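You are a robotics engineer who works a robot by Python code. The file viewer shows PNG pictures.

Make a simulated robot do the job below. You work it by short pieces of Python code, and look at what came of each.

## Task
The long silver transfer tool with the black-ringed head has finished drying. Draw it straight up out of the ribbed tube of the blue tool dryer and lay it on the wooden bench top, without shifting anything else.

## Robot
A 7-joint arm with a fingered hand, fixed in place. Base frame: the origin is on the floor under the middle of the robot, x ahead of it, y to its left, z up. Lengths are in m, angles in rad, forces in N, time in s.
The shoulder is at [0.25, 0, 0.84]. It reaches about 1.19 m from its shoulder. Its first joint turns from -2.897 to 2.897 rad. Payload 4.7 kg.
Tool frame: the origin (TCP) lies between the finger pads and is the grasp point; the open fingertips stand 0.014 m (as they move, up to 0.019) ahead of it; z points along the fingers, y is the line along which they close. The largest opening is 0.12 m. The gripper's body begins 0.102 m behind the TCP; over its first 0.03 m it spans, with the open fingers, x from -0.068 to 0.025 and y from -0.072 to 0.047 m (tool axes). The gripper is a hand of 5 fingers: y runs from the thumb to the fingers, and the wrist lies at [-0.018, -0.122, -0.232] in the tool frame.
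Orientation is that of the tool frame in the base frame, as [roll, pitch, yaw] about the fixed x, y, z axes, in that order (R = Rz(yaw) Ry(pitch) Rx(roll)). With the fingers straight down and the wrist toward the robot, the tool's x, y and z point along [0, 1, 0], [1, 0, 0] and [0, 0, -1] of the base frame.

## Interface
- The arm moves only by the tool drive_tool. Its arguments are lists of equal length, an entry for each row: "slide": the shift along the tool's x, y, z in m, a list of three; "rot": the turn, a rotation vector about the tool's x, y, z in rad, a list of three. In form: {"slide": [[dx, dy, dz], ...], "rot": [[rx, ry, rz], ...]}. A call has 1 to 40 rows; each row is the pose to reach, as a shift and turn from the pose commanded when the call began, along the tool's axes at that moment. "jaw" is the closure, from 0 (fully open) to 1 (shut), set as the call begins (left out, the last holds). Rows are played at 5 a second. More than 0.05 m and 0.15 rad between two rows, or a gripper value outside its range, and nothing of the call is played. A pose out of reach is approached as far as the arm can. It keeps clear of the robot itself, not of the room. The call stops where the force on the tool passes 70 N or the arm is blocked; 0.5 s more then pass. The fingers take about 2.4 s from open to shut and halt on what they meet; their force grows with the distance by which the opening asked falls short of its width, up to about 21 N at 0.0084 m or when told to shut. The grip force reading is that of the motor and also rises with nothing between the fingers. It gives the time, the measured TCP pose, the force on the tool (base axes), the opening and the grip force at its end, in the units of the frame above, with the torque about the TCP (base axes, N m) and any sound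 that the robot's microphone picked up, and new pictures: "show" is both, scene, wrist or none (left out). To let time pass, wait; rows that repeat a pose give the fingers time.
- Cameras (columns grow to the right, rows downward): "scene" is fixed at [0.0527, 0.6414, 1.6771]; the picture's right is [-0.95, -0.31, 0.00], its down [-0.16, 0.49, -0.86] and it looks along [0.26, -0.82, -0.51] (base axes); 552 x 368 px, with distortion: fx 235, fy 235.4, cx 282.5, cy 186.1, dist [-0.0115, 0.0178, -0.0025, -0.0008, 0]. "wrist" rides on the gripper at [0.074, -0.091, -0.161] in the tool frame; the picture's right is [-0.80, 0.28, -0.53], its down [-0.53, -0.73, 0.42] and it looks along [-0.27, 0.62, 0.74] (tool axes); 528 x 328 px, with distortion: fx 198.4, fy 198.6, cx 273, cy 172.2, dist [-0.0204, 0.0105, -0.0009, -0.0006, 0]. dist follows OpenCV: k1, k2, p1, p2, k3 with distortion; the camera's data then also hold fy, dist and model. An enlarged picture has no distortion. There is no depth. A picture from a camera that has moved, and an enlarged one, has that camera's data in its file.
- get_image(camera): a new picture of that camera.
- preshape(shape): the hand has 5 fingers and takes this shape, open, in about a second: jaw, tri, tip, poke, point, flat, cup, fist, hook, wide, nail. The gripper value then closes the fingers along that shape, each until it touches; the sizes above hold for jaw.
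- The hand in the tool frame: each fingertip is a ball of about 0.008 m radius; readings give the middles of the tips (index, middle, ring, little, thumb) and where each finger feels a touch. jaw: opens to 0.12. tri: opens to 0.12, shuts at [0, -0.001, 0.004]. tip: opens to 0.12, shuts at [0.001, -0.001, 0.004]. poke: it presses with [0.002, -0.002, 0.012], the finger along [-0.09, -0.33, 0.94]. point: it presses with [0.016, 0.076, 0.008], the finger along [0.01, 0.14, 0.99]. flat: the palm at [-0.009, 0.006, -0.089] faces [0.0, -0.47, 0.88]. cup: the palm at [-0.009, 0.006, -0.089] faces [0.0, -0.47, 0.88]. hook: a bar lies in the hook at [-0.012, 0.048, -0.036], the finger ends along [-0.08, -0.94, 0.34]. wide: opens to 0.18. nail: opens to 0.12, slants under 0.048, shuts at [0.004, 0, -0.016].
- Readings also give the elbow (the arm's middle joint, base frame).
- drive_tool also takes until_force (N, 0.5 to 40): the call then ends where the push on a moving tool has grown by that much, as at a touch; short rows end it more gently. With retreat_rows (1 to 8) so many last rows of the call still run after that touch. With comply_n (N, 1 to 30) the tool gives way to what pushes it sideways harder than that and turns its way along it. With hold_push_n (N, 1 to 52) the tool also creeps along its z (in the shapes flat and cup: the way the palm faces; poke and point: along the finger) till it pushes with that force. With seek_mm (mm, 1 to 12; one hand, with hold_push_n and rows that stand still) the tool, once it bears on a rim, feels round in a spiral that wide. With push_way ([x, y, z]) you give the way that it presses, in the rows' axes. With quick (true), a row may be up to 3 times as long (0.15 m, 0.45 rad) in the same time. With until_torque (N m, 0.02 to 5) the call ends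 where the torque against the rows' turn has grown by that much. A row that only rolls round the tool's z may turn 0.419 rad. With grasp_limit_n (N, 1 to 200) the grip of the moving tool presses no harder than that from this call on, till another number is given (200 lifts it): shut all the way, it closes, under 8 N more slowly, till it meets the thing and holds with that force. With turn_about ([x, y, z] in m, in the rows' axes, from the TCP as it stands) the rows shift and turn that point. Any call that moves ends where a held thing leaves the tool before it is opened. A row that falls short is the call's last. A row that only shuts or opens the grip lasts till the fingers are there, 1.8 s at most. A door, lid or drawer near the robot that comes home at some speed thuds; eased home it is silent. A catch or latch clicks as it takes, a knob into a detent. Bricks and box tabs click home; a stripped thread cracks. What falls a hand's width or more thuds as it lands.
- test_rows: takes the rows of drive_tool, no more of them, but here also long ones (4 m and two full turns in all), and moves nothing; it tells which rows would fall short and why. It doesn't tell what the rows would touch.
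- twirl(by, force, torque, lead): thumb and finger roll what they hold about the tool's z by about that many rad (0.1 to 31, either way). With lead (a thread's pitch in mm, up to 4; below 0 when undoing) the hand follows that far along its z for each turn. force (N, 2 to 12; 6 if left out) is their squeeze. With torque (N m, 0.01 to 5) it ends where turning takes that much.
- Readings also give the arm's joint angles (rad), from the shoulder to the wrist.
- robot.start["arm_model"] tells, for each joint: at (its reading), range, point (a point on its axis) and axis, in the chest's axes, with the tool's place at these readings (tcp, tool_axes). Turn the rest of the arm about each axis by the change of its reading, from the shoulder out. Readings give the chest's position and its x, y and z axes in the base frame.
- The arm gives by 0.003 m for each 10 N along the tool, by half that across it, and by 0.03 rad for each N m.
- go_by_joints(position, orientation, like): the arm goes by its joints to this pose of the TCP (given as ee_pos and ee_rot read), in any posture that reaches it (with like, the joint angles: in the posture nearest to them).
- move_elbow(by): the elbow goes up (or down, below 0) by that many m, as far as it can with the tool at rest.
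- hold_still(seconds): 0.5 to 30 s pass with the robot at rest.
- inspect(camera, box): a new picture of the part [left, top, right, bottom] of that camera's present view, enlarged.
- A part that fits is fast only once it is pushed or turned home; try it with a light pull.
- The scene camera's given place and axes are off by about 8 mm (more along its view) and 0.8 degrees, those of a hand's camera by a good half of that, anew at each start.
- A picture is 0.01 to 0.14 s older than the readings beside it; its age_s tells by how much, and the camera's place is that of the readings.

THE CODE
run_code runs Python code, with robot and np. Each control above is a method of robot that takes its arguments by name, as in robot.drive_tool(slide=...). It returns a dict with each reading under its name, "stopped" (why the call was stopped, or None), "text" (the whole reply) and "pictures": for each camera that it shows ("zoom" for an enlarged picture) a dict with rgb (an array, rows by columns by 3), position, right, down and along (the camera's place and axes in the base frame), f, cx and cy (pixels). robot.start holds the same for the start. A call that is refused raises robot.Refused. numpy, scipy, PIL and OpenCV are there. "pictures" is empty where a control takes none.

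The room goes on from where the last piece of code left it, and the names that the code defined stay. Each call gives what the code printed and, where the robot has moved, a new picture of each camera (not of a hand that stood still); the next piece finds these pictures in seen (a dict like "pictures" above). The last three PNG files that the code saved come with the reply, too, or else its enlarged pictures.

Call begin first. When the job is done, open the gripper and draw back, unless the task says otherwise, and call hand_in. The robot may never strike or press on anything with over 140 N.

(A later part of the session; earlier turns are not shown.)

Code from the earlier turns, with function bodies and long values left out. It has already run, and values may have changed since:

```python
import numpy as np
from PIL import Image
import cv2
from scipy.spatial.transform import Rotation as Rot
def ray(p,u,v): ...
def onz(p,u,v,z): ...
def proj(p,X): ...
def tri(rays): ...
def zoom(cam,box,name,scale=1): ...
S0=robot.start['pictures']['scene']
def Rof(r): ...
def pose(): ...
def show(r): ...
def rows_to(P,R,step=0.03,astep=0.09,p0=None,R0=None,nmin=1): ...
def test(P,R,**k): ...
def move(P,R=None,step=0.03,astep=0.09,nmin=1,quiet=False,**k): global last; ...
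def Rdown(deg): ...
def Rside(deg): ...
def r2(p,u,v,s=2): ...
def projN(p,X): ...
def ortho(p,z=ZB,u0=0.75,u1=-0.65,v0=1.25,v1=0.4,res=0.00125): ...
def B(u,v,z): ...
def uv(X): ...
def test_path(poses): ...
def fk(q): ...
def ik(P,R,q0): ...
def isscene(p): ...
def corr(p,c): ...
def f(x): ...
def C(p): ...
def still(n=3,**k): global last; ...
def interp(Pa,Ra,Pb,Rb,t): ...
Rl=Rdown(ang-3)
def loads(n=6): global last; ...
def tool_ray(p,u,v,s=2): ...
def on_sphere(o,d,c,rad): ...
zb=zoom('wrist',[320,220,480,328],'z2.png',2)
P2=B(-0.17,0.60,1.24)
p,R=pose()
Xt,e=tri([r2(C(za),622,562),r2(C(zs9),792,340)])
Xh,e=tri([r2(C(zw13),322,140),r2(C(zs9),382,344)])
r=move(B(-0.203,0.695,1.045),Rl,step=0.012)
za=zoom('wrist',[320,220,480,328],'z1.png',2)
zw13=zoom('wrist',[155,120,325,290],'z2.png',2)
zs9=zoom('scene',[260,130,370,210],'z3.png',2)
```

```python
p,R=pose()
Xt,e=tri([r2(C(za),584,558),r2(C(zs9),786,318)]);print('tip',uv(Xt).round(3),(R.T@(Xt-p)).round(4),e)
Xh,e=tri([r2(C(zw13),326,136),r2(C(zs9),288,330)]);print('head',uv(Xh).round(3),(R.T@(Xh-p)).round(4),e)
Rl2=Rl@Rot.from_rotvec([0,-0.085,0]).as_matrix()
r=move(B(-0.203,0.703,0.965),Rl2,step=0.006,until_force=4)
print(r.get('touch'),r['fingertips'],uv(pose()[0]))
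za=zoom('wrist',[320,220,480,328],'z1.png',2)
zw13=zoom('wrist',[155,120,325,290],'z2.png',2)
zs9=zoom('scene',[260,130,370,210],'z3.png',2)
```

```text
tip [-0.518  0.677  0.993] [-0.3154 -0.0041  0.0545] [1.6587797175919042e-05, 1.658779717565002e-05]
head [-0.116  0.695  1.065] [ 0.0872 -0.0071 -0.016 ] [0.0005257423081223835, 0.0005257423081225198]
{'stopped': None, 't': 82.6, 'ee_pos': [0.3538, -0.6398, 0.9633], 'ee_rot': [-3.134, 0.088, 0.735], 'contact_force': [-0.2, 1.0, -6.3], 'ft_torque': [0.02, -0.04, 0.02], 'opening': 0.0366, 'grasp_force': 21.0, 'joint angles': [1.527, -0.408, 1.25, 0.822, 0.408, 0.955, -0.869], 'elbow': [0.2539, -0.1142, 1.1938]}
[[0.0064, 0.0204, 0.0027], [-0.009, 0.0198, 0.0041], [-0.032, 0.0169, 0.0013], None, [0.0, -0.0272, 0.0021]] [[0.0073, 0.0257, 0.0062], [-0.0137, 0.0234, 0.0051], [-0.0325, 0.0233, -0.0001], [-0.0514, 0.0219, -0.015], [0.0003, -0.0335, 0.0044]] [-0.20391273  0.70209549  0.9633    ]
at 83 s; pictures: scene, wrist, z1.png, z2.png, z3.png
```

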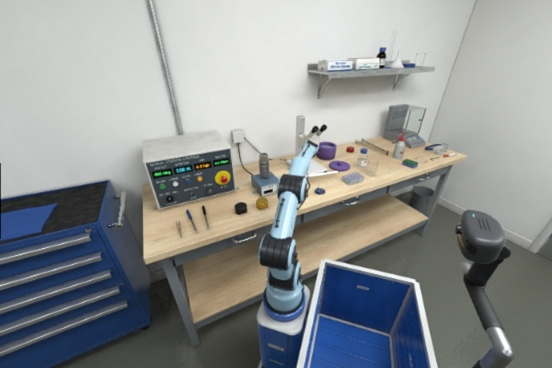

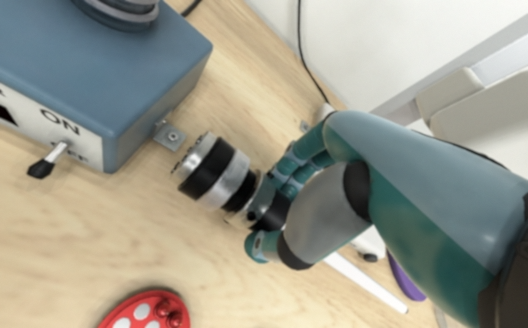

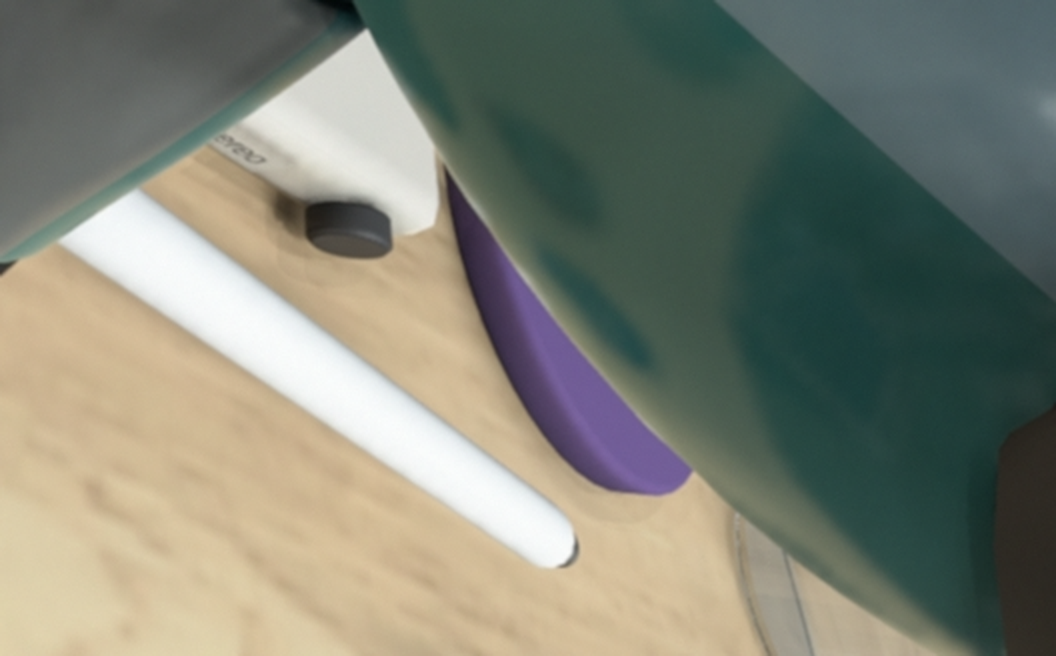

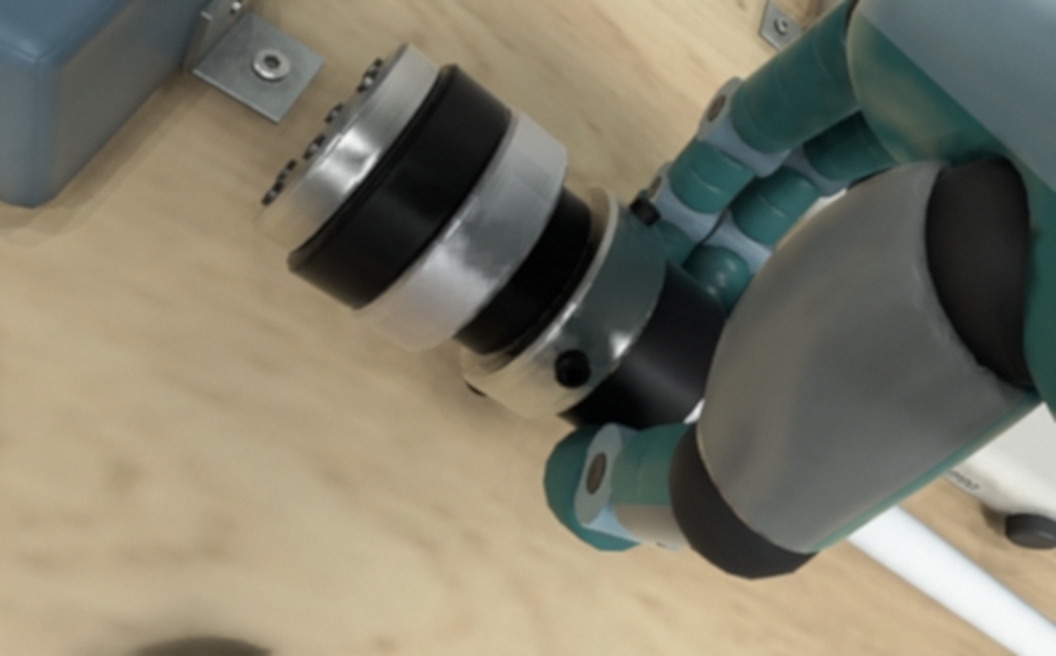

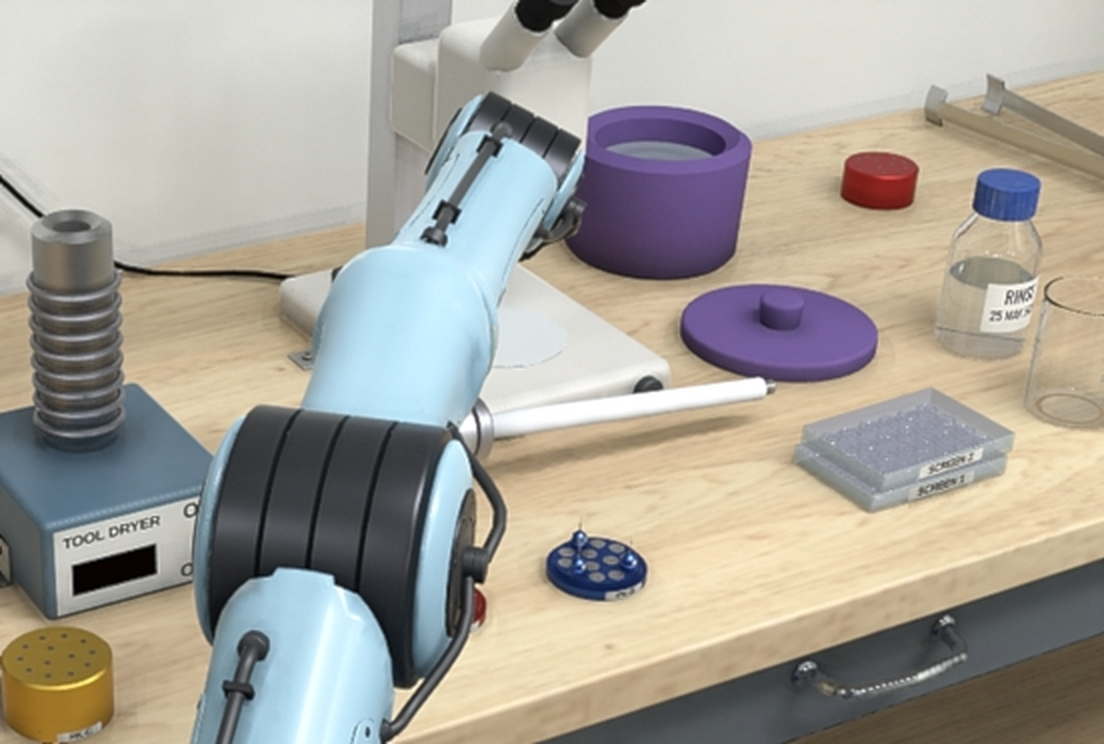

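```python
p,R=pose()
Xt,e=tri([r2(C(za),570,552),r2(C(zs9),773,388)]);print('tip',uv(Xt).round(3),(R.T@(Xt-p)).round(4),e)
r=move(p+[0,0,-0.025],R,step=0.002,until_force=3)
if not r['stopped']:
    p,R=pose()
    r=move(p+[0,0,-0.018],R,step=0.0008,until_force=3.5)
r=robot.hold_still(seconds=0.6);last=r;print(r['text'])
za=zoom('wrist',[320,220,480,328],'z1.png',2)
zw13=zoom('wrist',[155,120,325,290],'z2.png',2)
zs9=zoom('scene',[260,130,370,210],'z3.png',2)
```

```text
tip [-0.522  0.685  0.932] [-3.144e-01 -2.000e-04  5.880e-02] [0.0007735631399090842, 0.0007735631399093569]
{'stopped': None, 't': 85.7, 'ee_pos': [0.3528, -0.639, 0.9373], 'ee_rot': [-3.135, 0.091, 0.735], 'contact_force': [-0.8, -0.4, -7.0], 'ft_torque': [0.0, -0.07, 0.0], 'opening': 0.0366, 'grasp_force': 20.7, 'joint angles': [1.527, -0.419, 1.281, 0.846, 0.424, 0.913, -0.894], 'elbow': [0.2557, -0.1141, 1.188]}
{'stopped': "stopped in row 16: the force on the tool changed by as much as was asked; the commanded pose now lies on the row's line, as far along as the tool got", 't': 89.4, 'ee_pos': [0.3528, -0.6399, 0.9278], 'ee_rot': [-3.134, 0.095, 0.735], 'contact_force': [1.0, -0.3, -4.7], 'ft_torque': [-0.05, 0.04, -0.02], 'opening': 0.0368, 'grasp_force': 20.5, 'joint angles': [1.525, -0.433, 1.319, 0.827, 0.422, 0.906, -0.895], 'elbow': [0.2544, -0.1118, 1.1801]}
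t: 90.0
ee_pos: [0.3528, -0.64, 0.9279]
ee_rot: [-3.134, 0.093, 0.736]
contact_force: [-0.8, -0.4, -4.4]
mean force: [-0.15, 0.08, -4.13]
ft_torque: [-0.07, 0.04, -0.01]
opening: 0.0368
grasp_force: 20.8
shape: jaw
fingertips: [[0.0073, 0.0257, 0.0062], [-0.0137, 0.0234, 0.0051], [-0.0325, 0.0233, -0.0001], [-0.0514, 0.0219, -0.015], [0.0003, -0.0335, 0.0044]]
touch: [[0.0065, 0.02, 0.0026], [-0.0091, 0.0193, 0.004], [-0.0319, 0.0169, 0.0012], -, [0.0, -0.027, 0.0022]]
joint angles: [1.525, -0.433, 1.319, 0.827, 0.422, 0.906, -0.894]
elbow: [0.2544, -0.1118, 1.1801]
chest position: [0.2504, -0.0008, 0.8411]
chest axes: [[1.0, 0.0, -0.0001], [0.0, 1.0, 0.0002], [0.0001, -0.0002, 1.0]]
at 90 s; pictures: scene, wrist, z1.png, z2.png, z3.png
```

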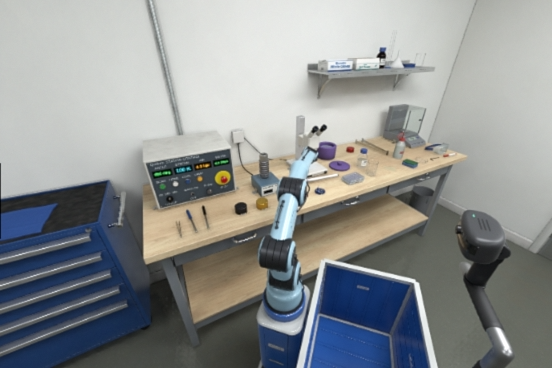

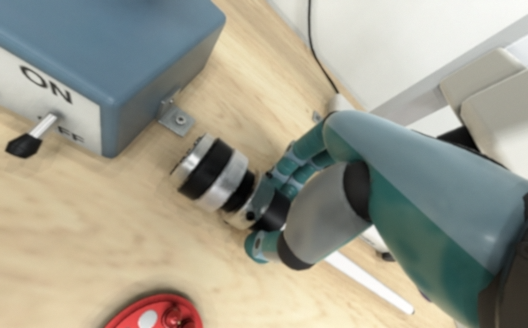

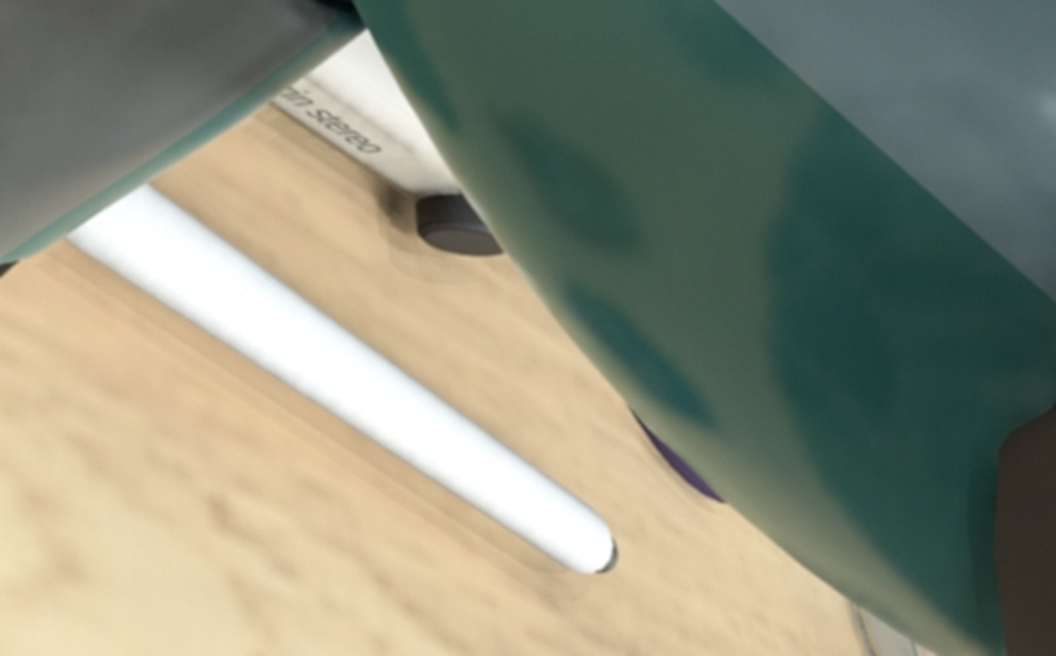

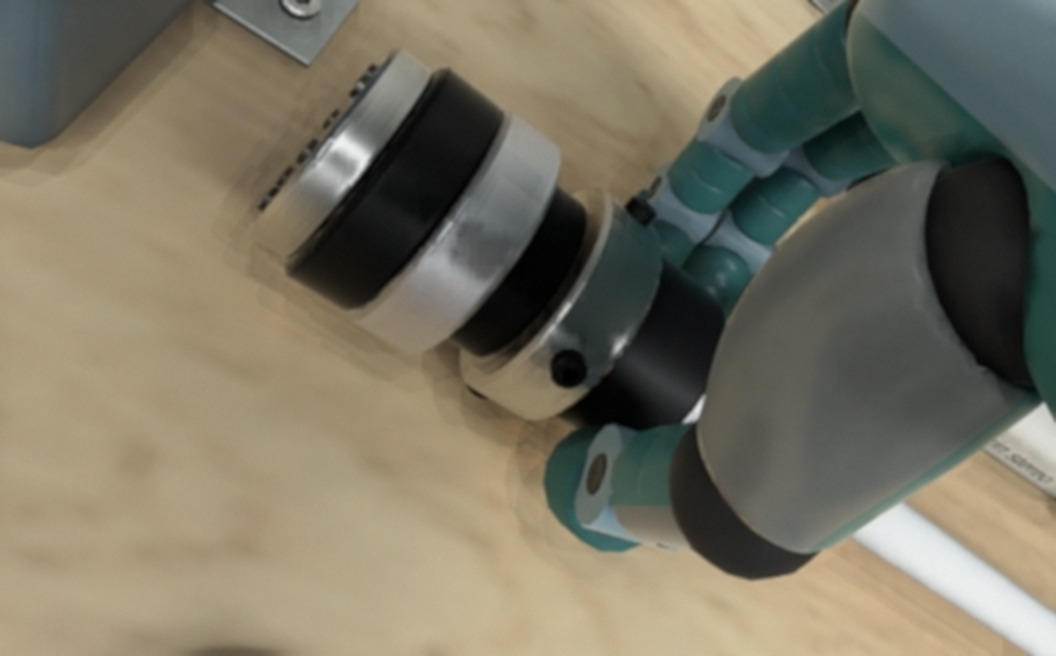

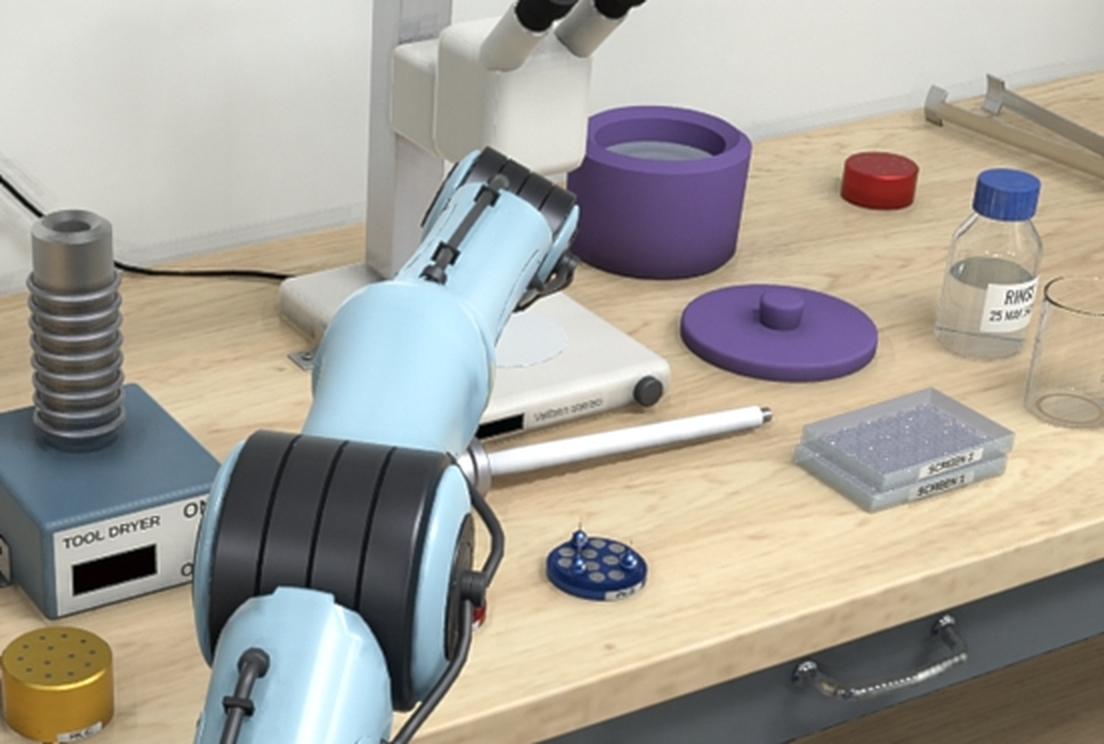

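```python
for i in range(5):
    p,R=pose()
    d=R.T@np.array([0,0,-0.0007])
    r=robot.drive_tool(slide=[(d/2).tolist(),d.tolist()],rot=[[0,0,0]]*2);last=r
    r=robot.hold_still(seconds=0.6);last=r
    print(r['ee_pos'],r['mean force'],r['ft_torque'])
    if r['mean force'][2]>-0.8: break
za=zoom('wrist',[320,220,480,328],'z1.png',2)
zw13=zoom('wrist',[155,120,325,290],'z2.png',2)
```

```text
[0.3528, -0.6399, 0.9279] [-0.37, -0.22, -4.47] [-0.04, 0.03, 0.03]
[0.3542, -0.6394, 0.9292] [-1.26, -0.55, -3.03] [-0.07, 0.04, 0.0]
[0.354, -0.639, 0.9289] [-0.56, -2.25, -0.94] [-0.13, 0.04, 0.02]
[0.3542, -0.6397, 0.9288] [-0.5, 0.04, 0.37] [-0.08, 0.06, 0.04]
at 95 s; pictures: scene, wrist, z1.png, z2.png
```

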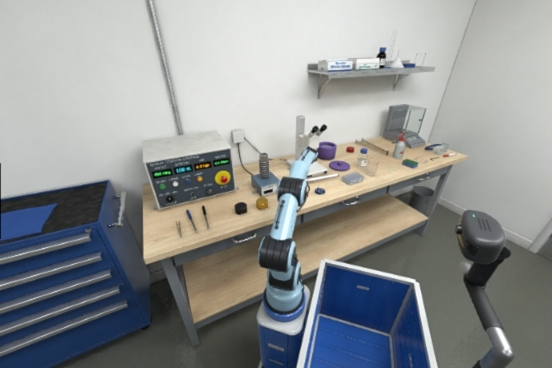

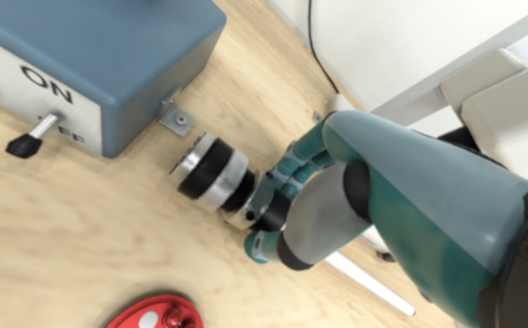

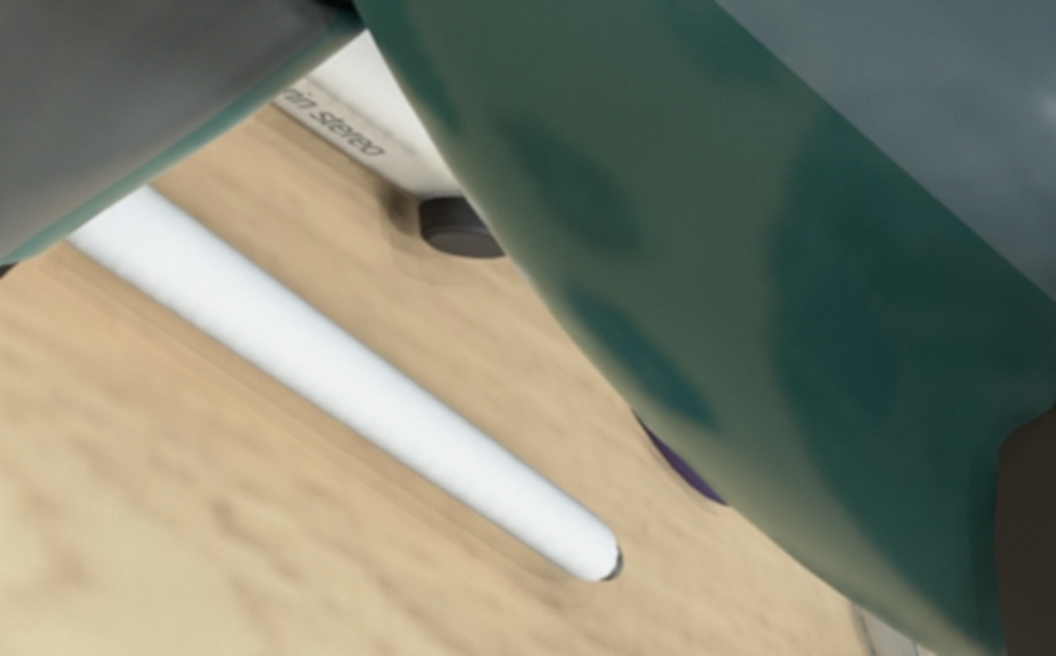

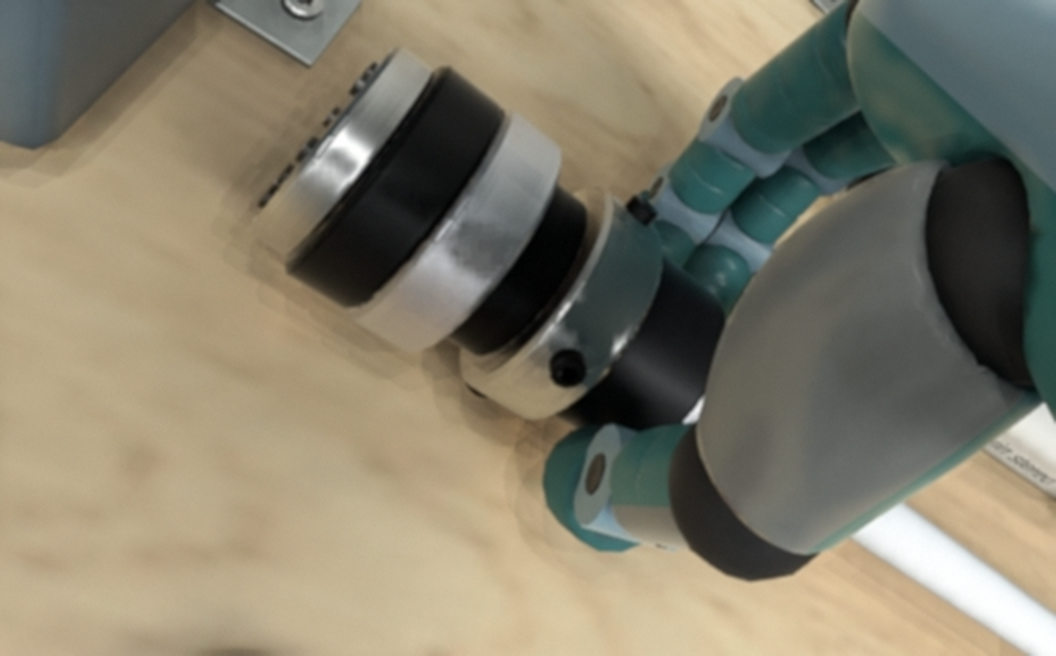

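```python
for j in (0.72,0.66,0.60,0.55):
    r=still(4,jaw=j);print(j,r['opening'],r['grasp_force'],r.get('mean force'),r.get('touch'),r['stopped'],r.get('sound'))
zw13=zoom('wrist',[155,120,325,290],'z1.png',2)
r=robot.hold_still(seconds=3);last=r;print(r['text'])
zw14=zoom('wrist',[155,120,325,290],'z2.png',2)
zs9=zoom('scene',[260,130,370,210],'z3.png',2)
```

```text
0.72 0.0377 11.5 [-0.01, 0.01, -3.75] [[0.0056, 0.0196, 0.0027], [-0.0083, 0.0193, 0.0038], [-0.0314, 0.0175, 0.0015], None, [0.0001, -0.0261, 0.0016]] None None
0.66 0.0424 0.1 [-0.48, 0.62, -1.0] [None, None, None, None, [0.0003, -0.0285, 0.0024]] None None
0.6 0.0483 0.0 [-0.35, 0.51, 0.04] [None, None, None, None, [0.0008, -0.0279, 0.0023]] None None
0.55 0.0538 0.1 [-0.49, 0.31, -0.27] [None, None, None, None, [0.0003, -0.0276, 0.0025]] None None
t: 104.6
ee_pos: [0.3543, -0.6398, 0.929]
ee_rot: [-3.133, 0.093, 0.735]
contact_force: [-0.8, 0.8, -0.4]
mean force: [-0.14, 0.34, -0.31]
ft_torque: [0.0, -0.01, 0.01]
opening: 0.053
grasp_force: 0.0
shape: jaw
fingertips: [[0.007, 0.0349, 0.0046], [-0.0132, 0.0351, 0.0049], [-0.0328, 0.0365, -0.0001], [-0.0518, 0.0373, -0.0145], [0.0, -0.0358, 0.0042]]
touch: [-, -, -, -, [-0.0006, -0.0278, 0.002]]
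joint angles: [1.524, -0.431, 1.319, 0.829, 0.422, 0.904, -0.894]
elbow: [0.2555, -0.1164, 1.1827]
chest position: [0.2504, -0.0007, 0.8411]
chest axes: [[1.0, 0.0, -0.0001], [0.0, 1.0, 0.0001], [0.0001, -0.0001, 1.0]]
at 105 s; pictures: scene, wrist, z1.png, z2.png, z3.png
```

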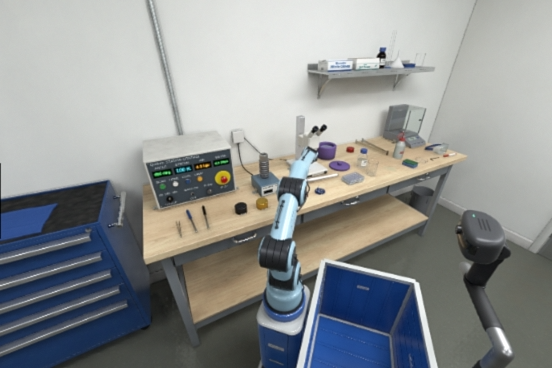

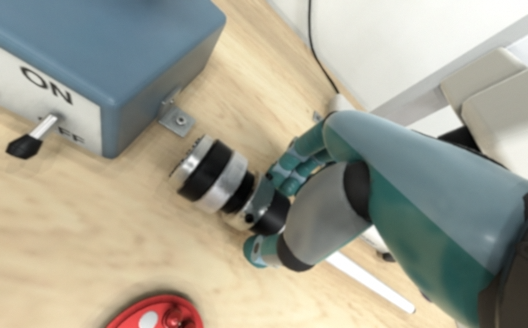

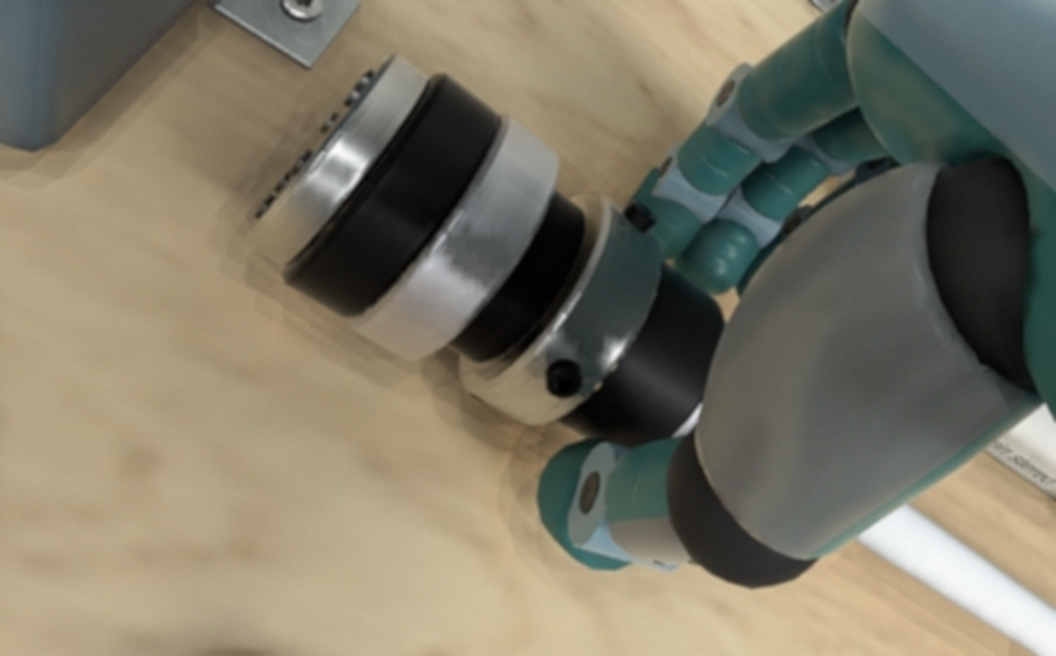

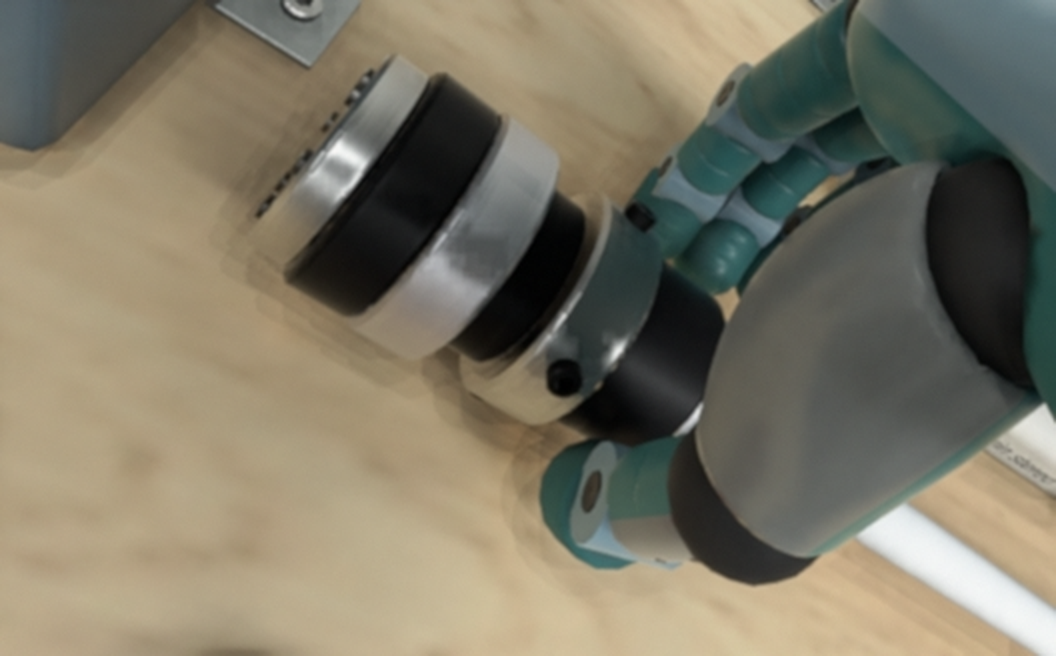

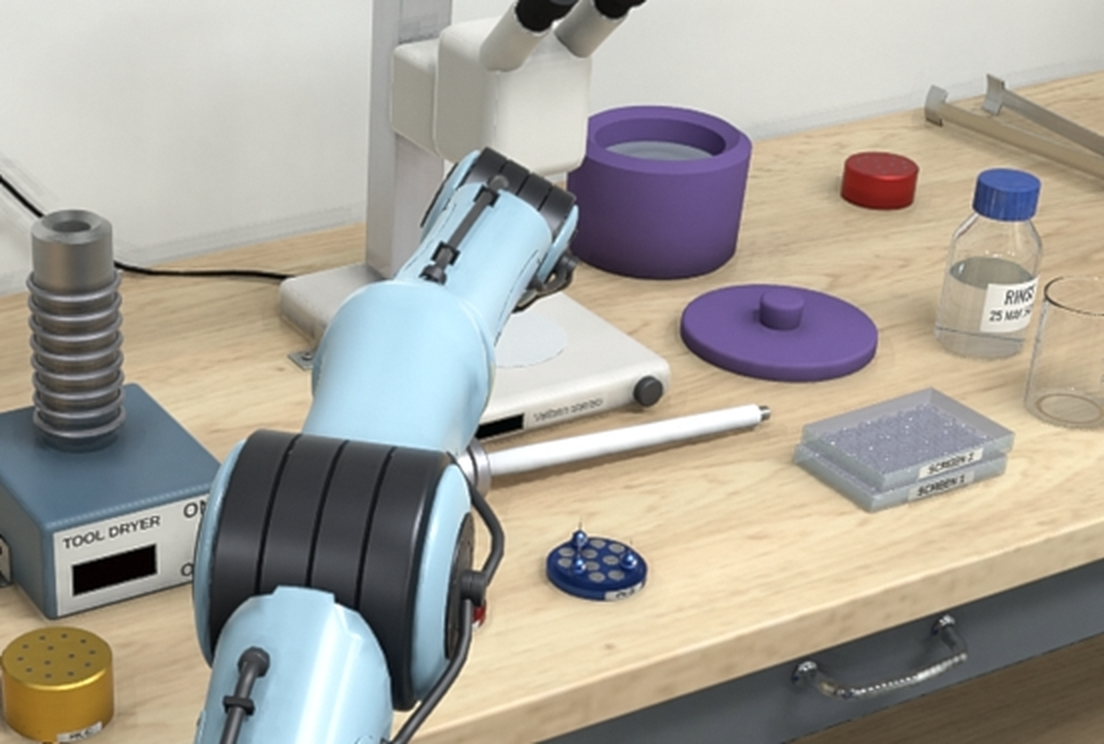

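```python
for j in (0.51,0.47,0.43,0.39):
    r=still(5,jaw=j);print(j,r['opening'],r['grasp_force'],r.get('mean force'),r.get('touch'),r['fingertips'][4])
zw13=zoom('wrist',[155,120,325,290],'z1.png',2)
r=robot.hold_still(seconds=3);last=r;print(r.get('touch'),r['mean force'])
zw14=zoom('wrist',[155,120,325,290],'z2.png',2)
zs9=zoom('scene',[260,130,370,210],'z3.png',2)
```

```text
0.51 0.0587 0.1 [-0.31, 0.32, -0.16] None [0.0, -0.0389, 0.0037]
0.47 0.0619 0.0 [-0.02, 0.07, -0.17] None [-0.0002, -0.0413, 0.0044]
0.43 0.0674 0.1 [-0.13, 0.19, -0.18] None [0.0002, -0.0444, 0.004]
0.39 0.0727 0.0 [-0.06, -0.18, -0.12] None [0.0, -0.0464, 0.0032]
None [-0.07, -0.06, 0.01]
at 113 s; pictures: scene, wrist, z1.png, z2.png, z3.png
```

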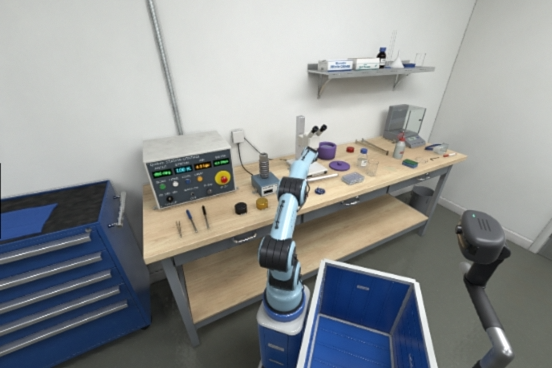

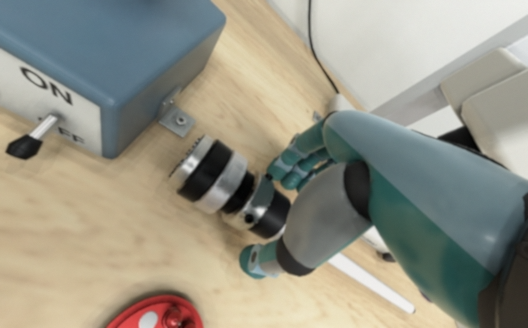

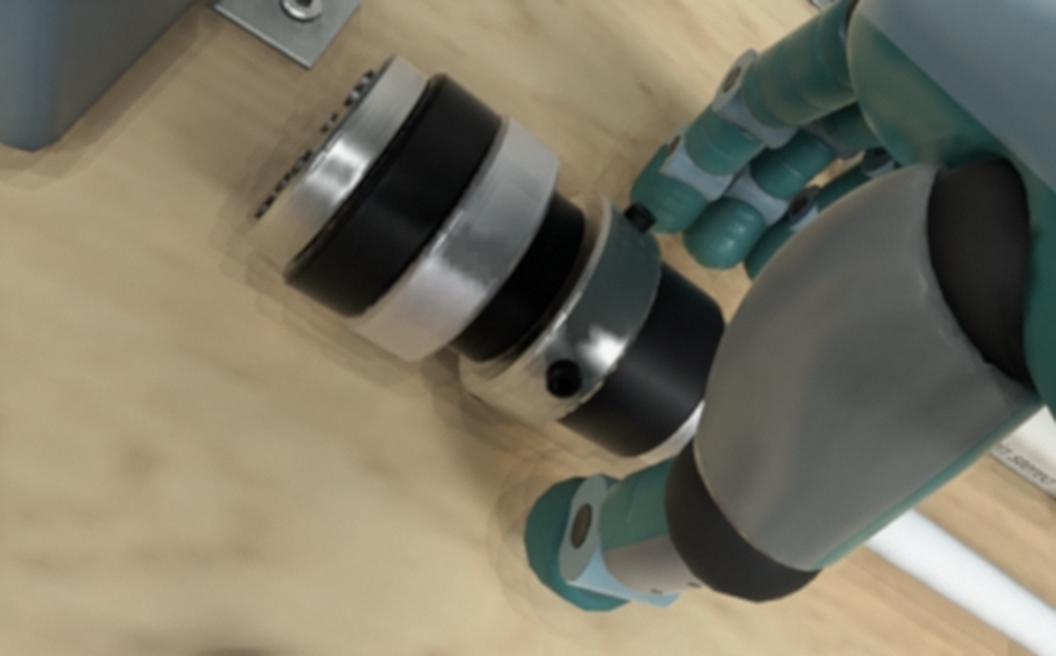

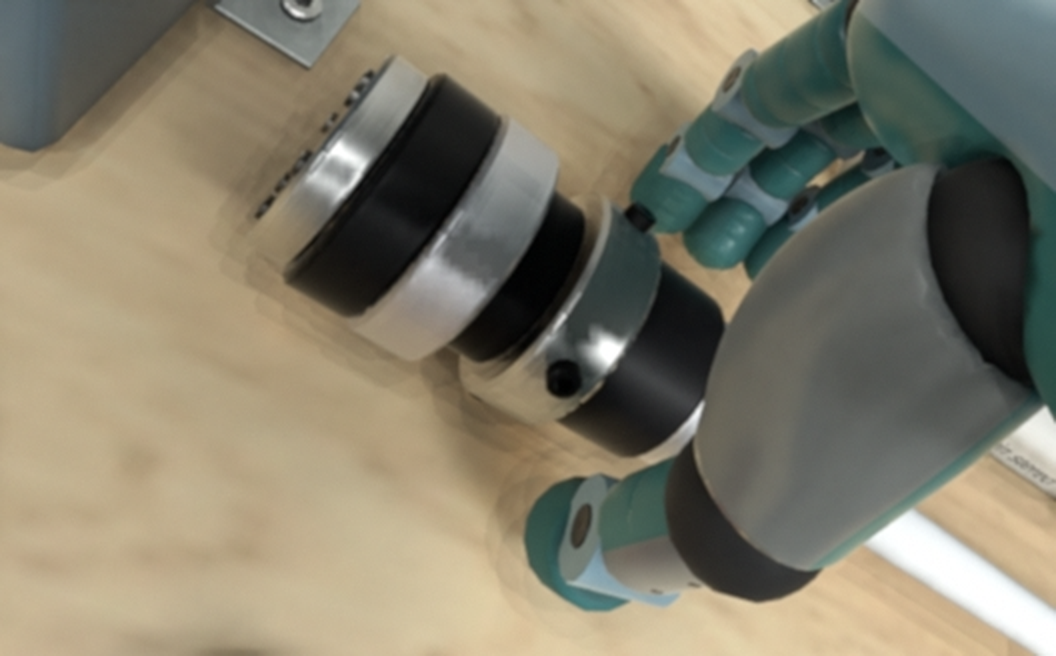

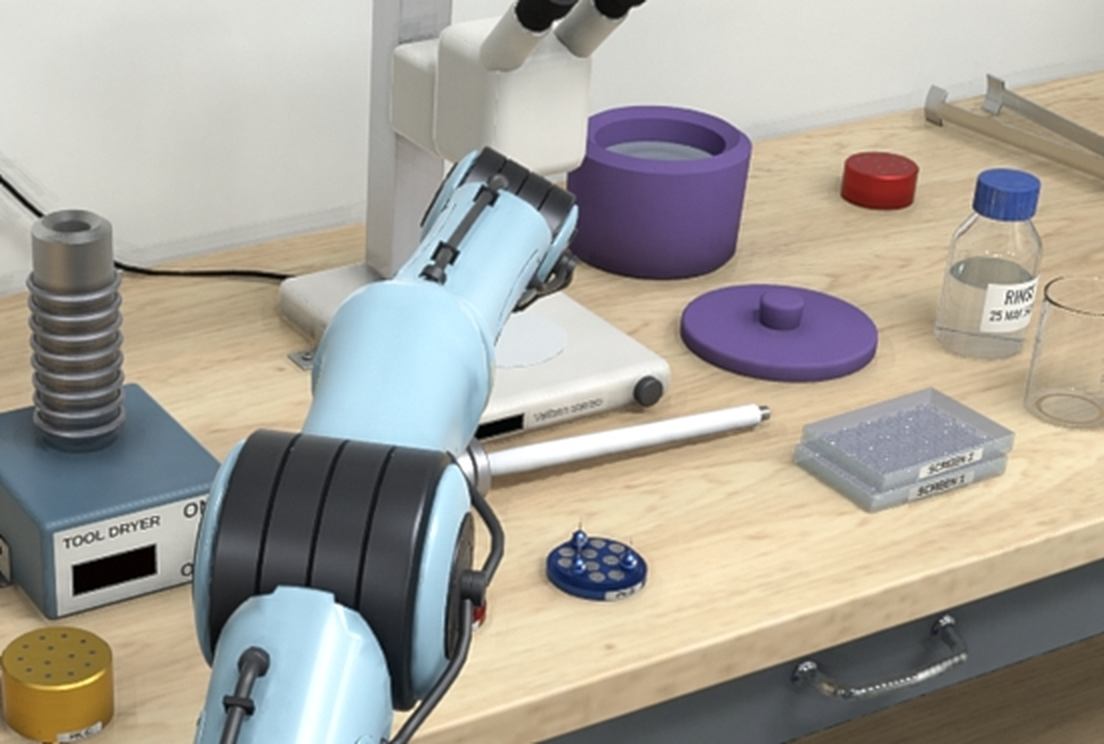

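```python
r=still(3,jaw=0.33)
p,R=pose()
r=move(p+[0,0,0.08],R,step=0.006,until_force=4)
print(r.get('touch'))
if not r['stopped']:
    r=move(B(-0.18,0.60,1.12),Rl,step=0.015,jaw=0.0)
```

```text
{'stopped': None, 't': 117.9, 'ee_pos': [0.3527, -0.64, 1.0058], 'ee_rot': [-3.133, 0.093, 0.735], 'contact_force': [0.1, -0.6, -0.1], 'ft_torque': [0.01, -0.05, -0.01], 'opening': 0.0805, 'grasp_force': 0.1, 'joint angles': [1.527, -0.382, 1.192, 0.778, 0.389, 1.025, -0.836], 'elbow': [0.2552, -0.1136, 1.2044]}
None
{'stopped': None, 't': 120.7, 'ee_pos': [0.2978, -0.5511, 1.1178], 'ee_rot': [3.131, -0.001, 0.734], 'contact_force': [-0.1, -0.4, -0.6], 'ft_torque': [-0.04, -0.04, 0.0], 'opening': 0.1159, 'grasp_force': 0.1, 'joint angles': [1.676, -0.503, 1.094, 0.803, 0.49, 1.306, -0.862], 'elbow': [0.2466, -0.0566, 1.233]}
at 121 s; pictures: scene, wrist
```

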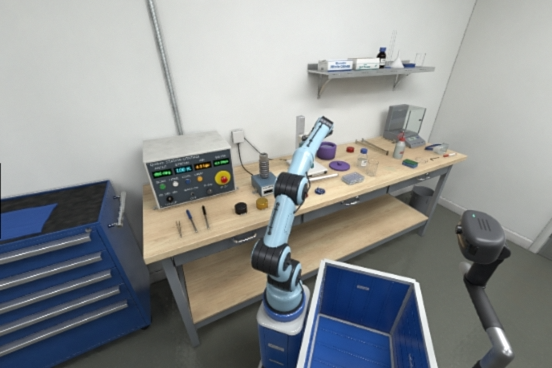

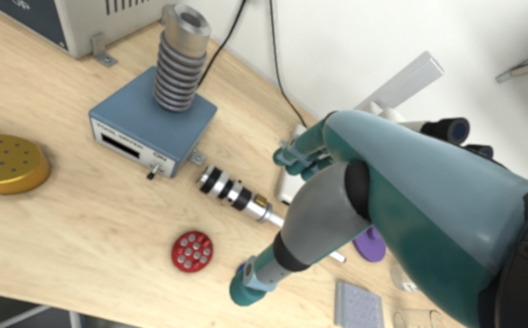

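```python
r=move(B(-0.15,0.57,1.28),Rl,step=0.02)
r=move([0.68,-0.15,1.28],Rdown(-25),step=0.025)
r=move([0.85,0.17,1.22],Rdown(0),step=0.025)
za=zoom('scene',[235,150,375,215],'z1.png',2)
r=robot.hold_still(seconds=8);last=r
zb=zoom('scene',[235,150,375,215],'z2.png',2)
print('change over 8 s',np.abs(cv2.GaussianBlur(za['rgb'],(5,5),0).astype(int)-cv2.GaussianBlur(zb['rgb'],(5,5),0)).max())
Sn=robot.get_image(camera='scene')['pictures']['scene']
a=S0['rgb'][90:270,130:480];b=Sn['rgb'][90:270,130:480]
d=np.clip(np.abs(a.astype(int)-b)*3,0,255).astype('u1')
Image.fromarray(np.vstack([a,b,d])).resize((875,1350),Image.LANCZOS).save('z3.png')
```

```text
{'stopped': None, 't': 123.0, 'ee_pos': [0.2991, -0.5089, 1.2819], 'ee_rot': [-3.137, -0.006, 0.735], 'contact_force': [-0.3, -0.5, 0.5], 'ft_torque': [0.01, 0.01, -0.01], 'opening': 0.1159, 'grasp_force': 0.0, 'joint angles': [1.679, -0.316, 0.792, 0.592, 0.466, 1.609, -0.71], 'elbow': [0.2379, -0.0716, 1.2684]}
{'stopped': None, 't': 127.9, 'ee_pos': [0.6794, -0.148, 1.2782], 'ee_rot': [-3.136, 0.004, 1.137], 'contact_force': [-0.6, 0.9, 0.9], 'ft_torque': [0.01, -0.01, -0.01], 'opening': 0.1159, 'grasp_force': 0.1, 'joint angles': [0.347, -0.597, 0.895, 0.761, -0.054, 1.443, 0.073], 'elbow': [0.2282, 0.0106, 1.2618]}
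{'stopped': None, 't': 131.5, 'ee_pos': [0.8477, 0.17, 1.2189], 'ee_rot': [3.136, -0.002, 1.568], 'contact_force': [0.1, 0.7, 0.7], 'ft_torque': [-0.01, -0.01, -0.04], 'opening': 0.1159, 'grasp_force': 0.1, 'joint angles': [-0.311, -0.255, 0.852, 0.599, -0.192, 1.321, 0.3], 'elbow': [0.3564, 0.033, 1.252]}
change over 8 s 24
at 139 s; pictures: scene, wrist, z1.png, z2.png, z3.png
```

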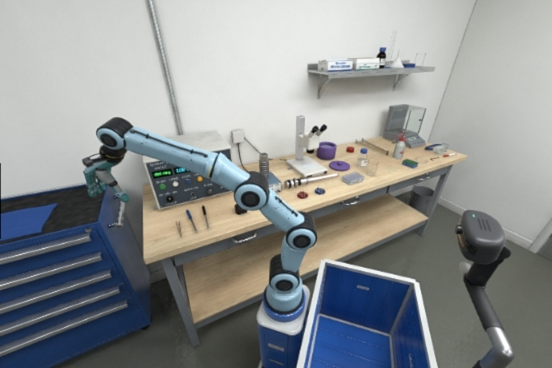

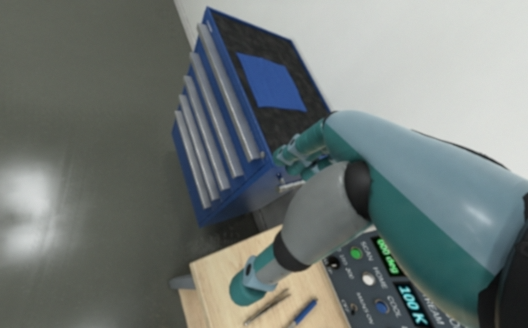

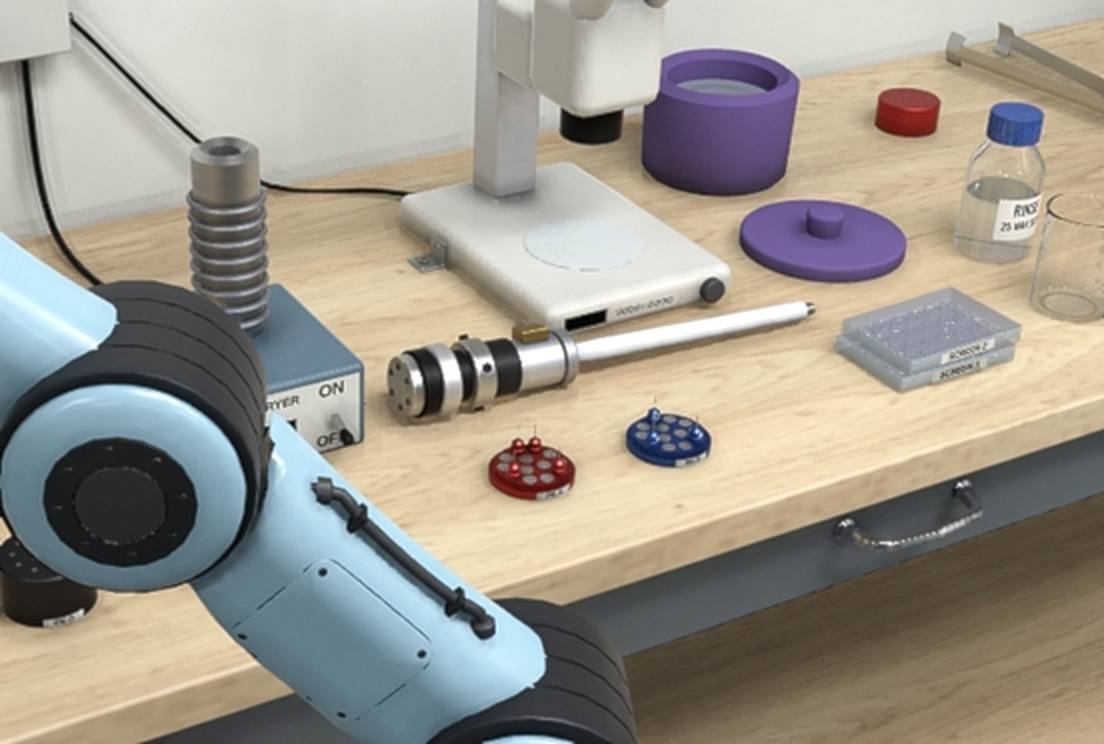

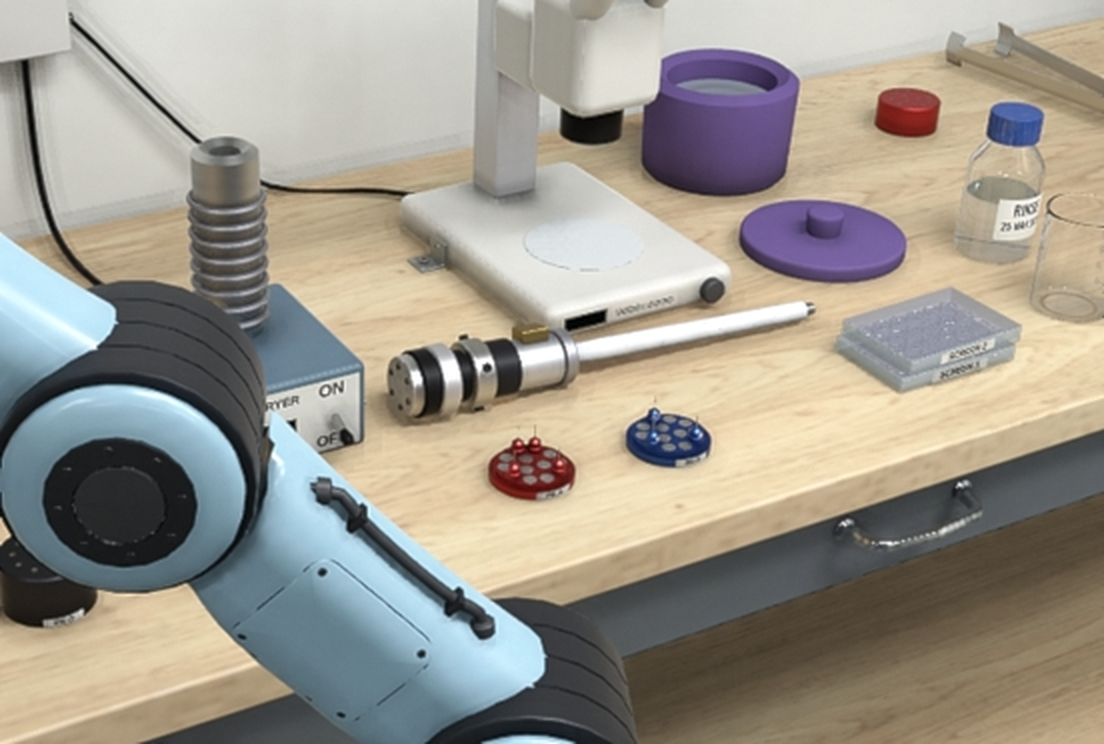

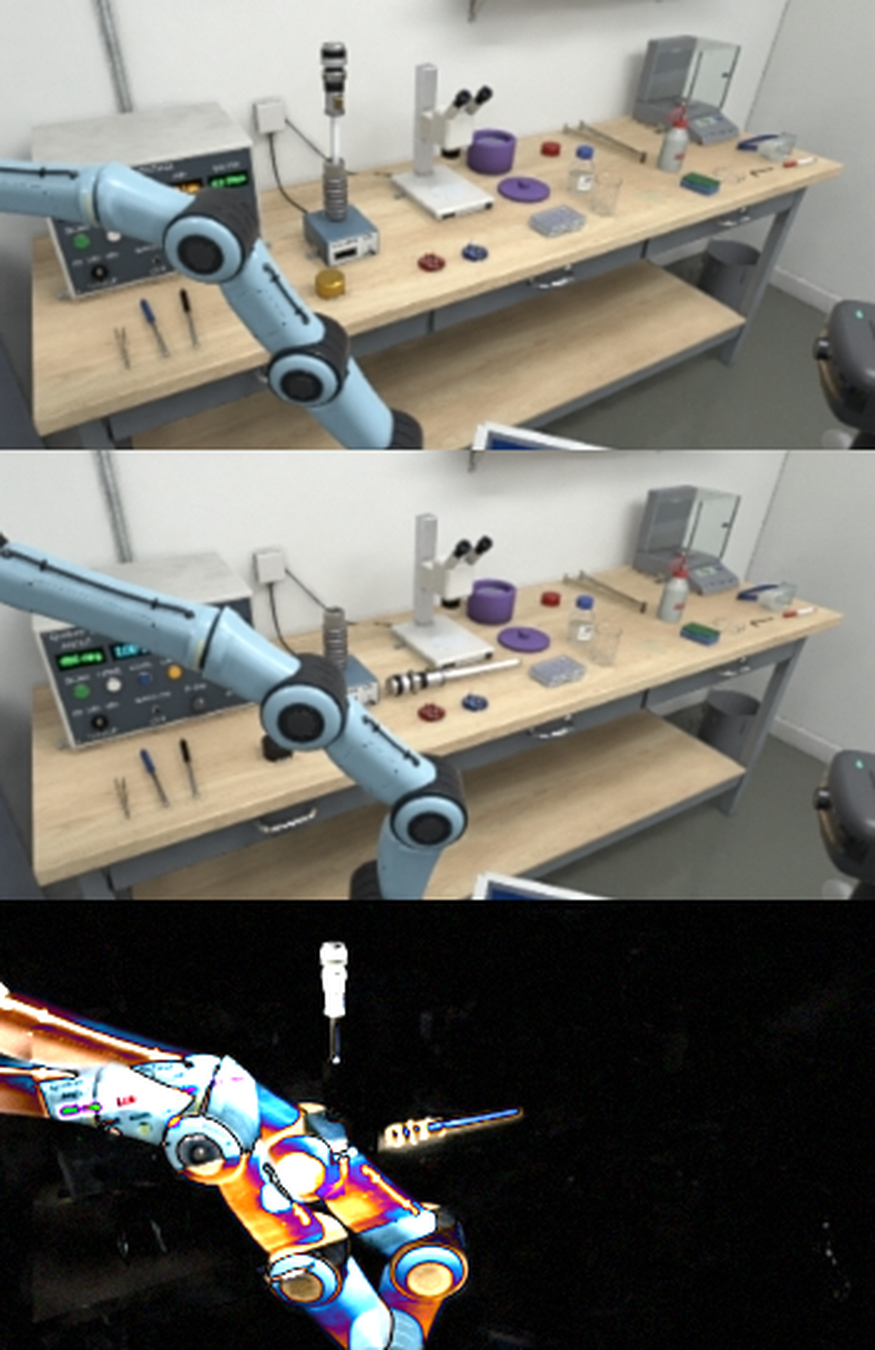

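Request:
hand_in()

```text
Handed in.
```

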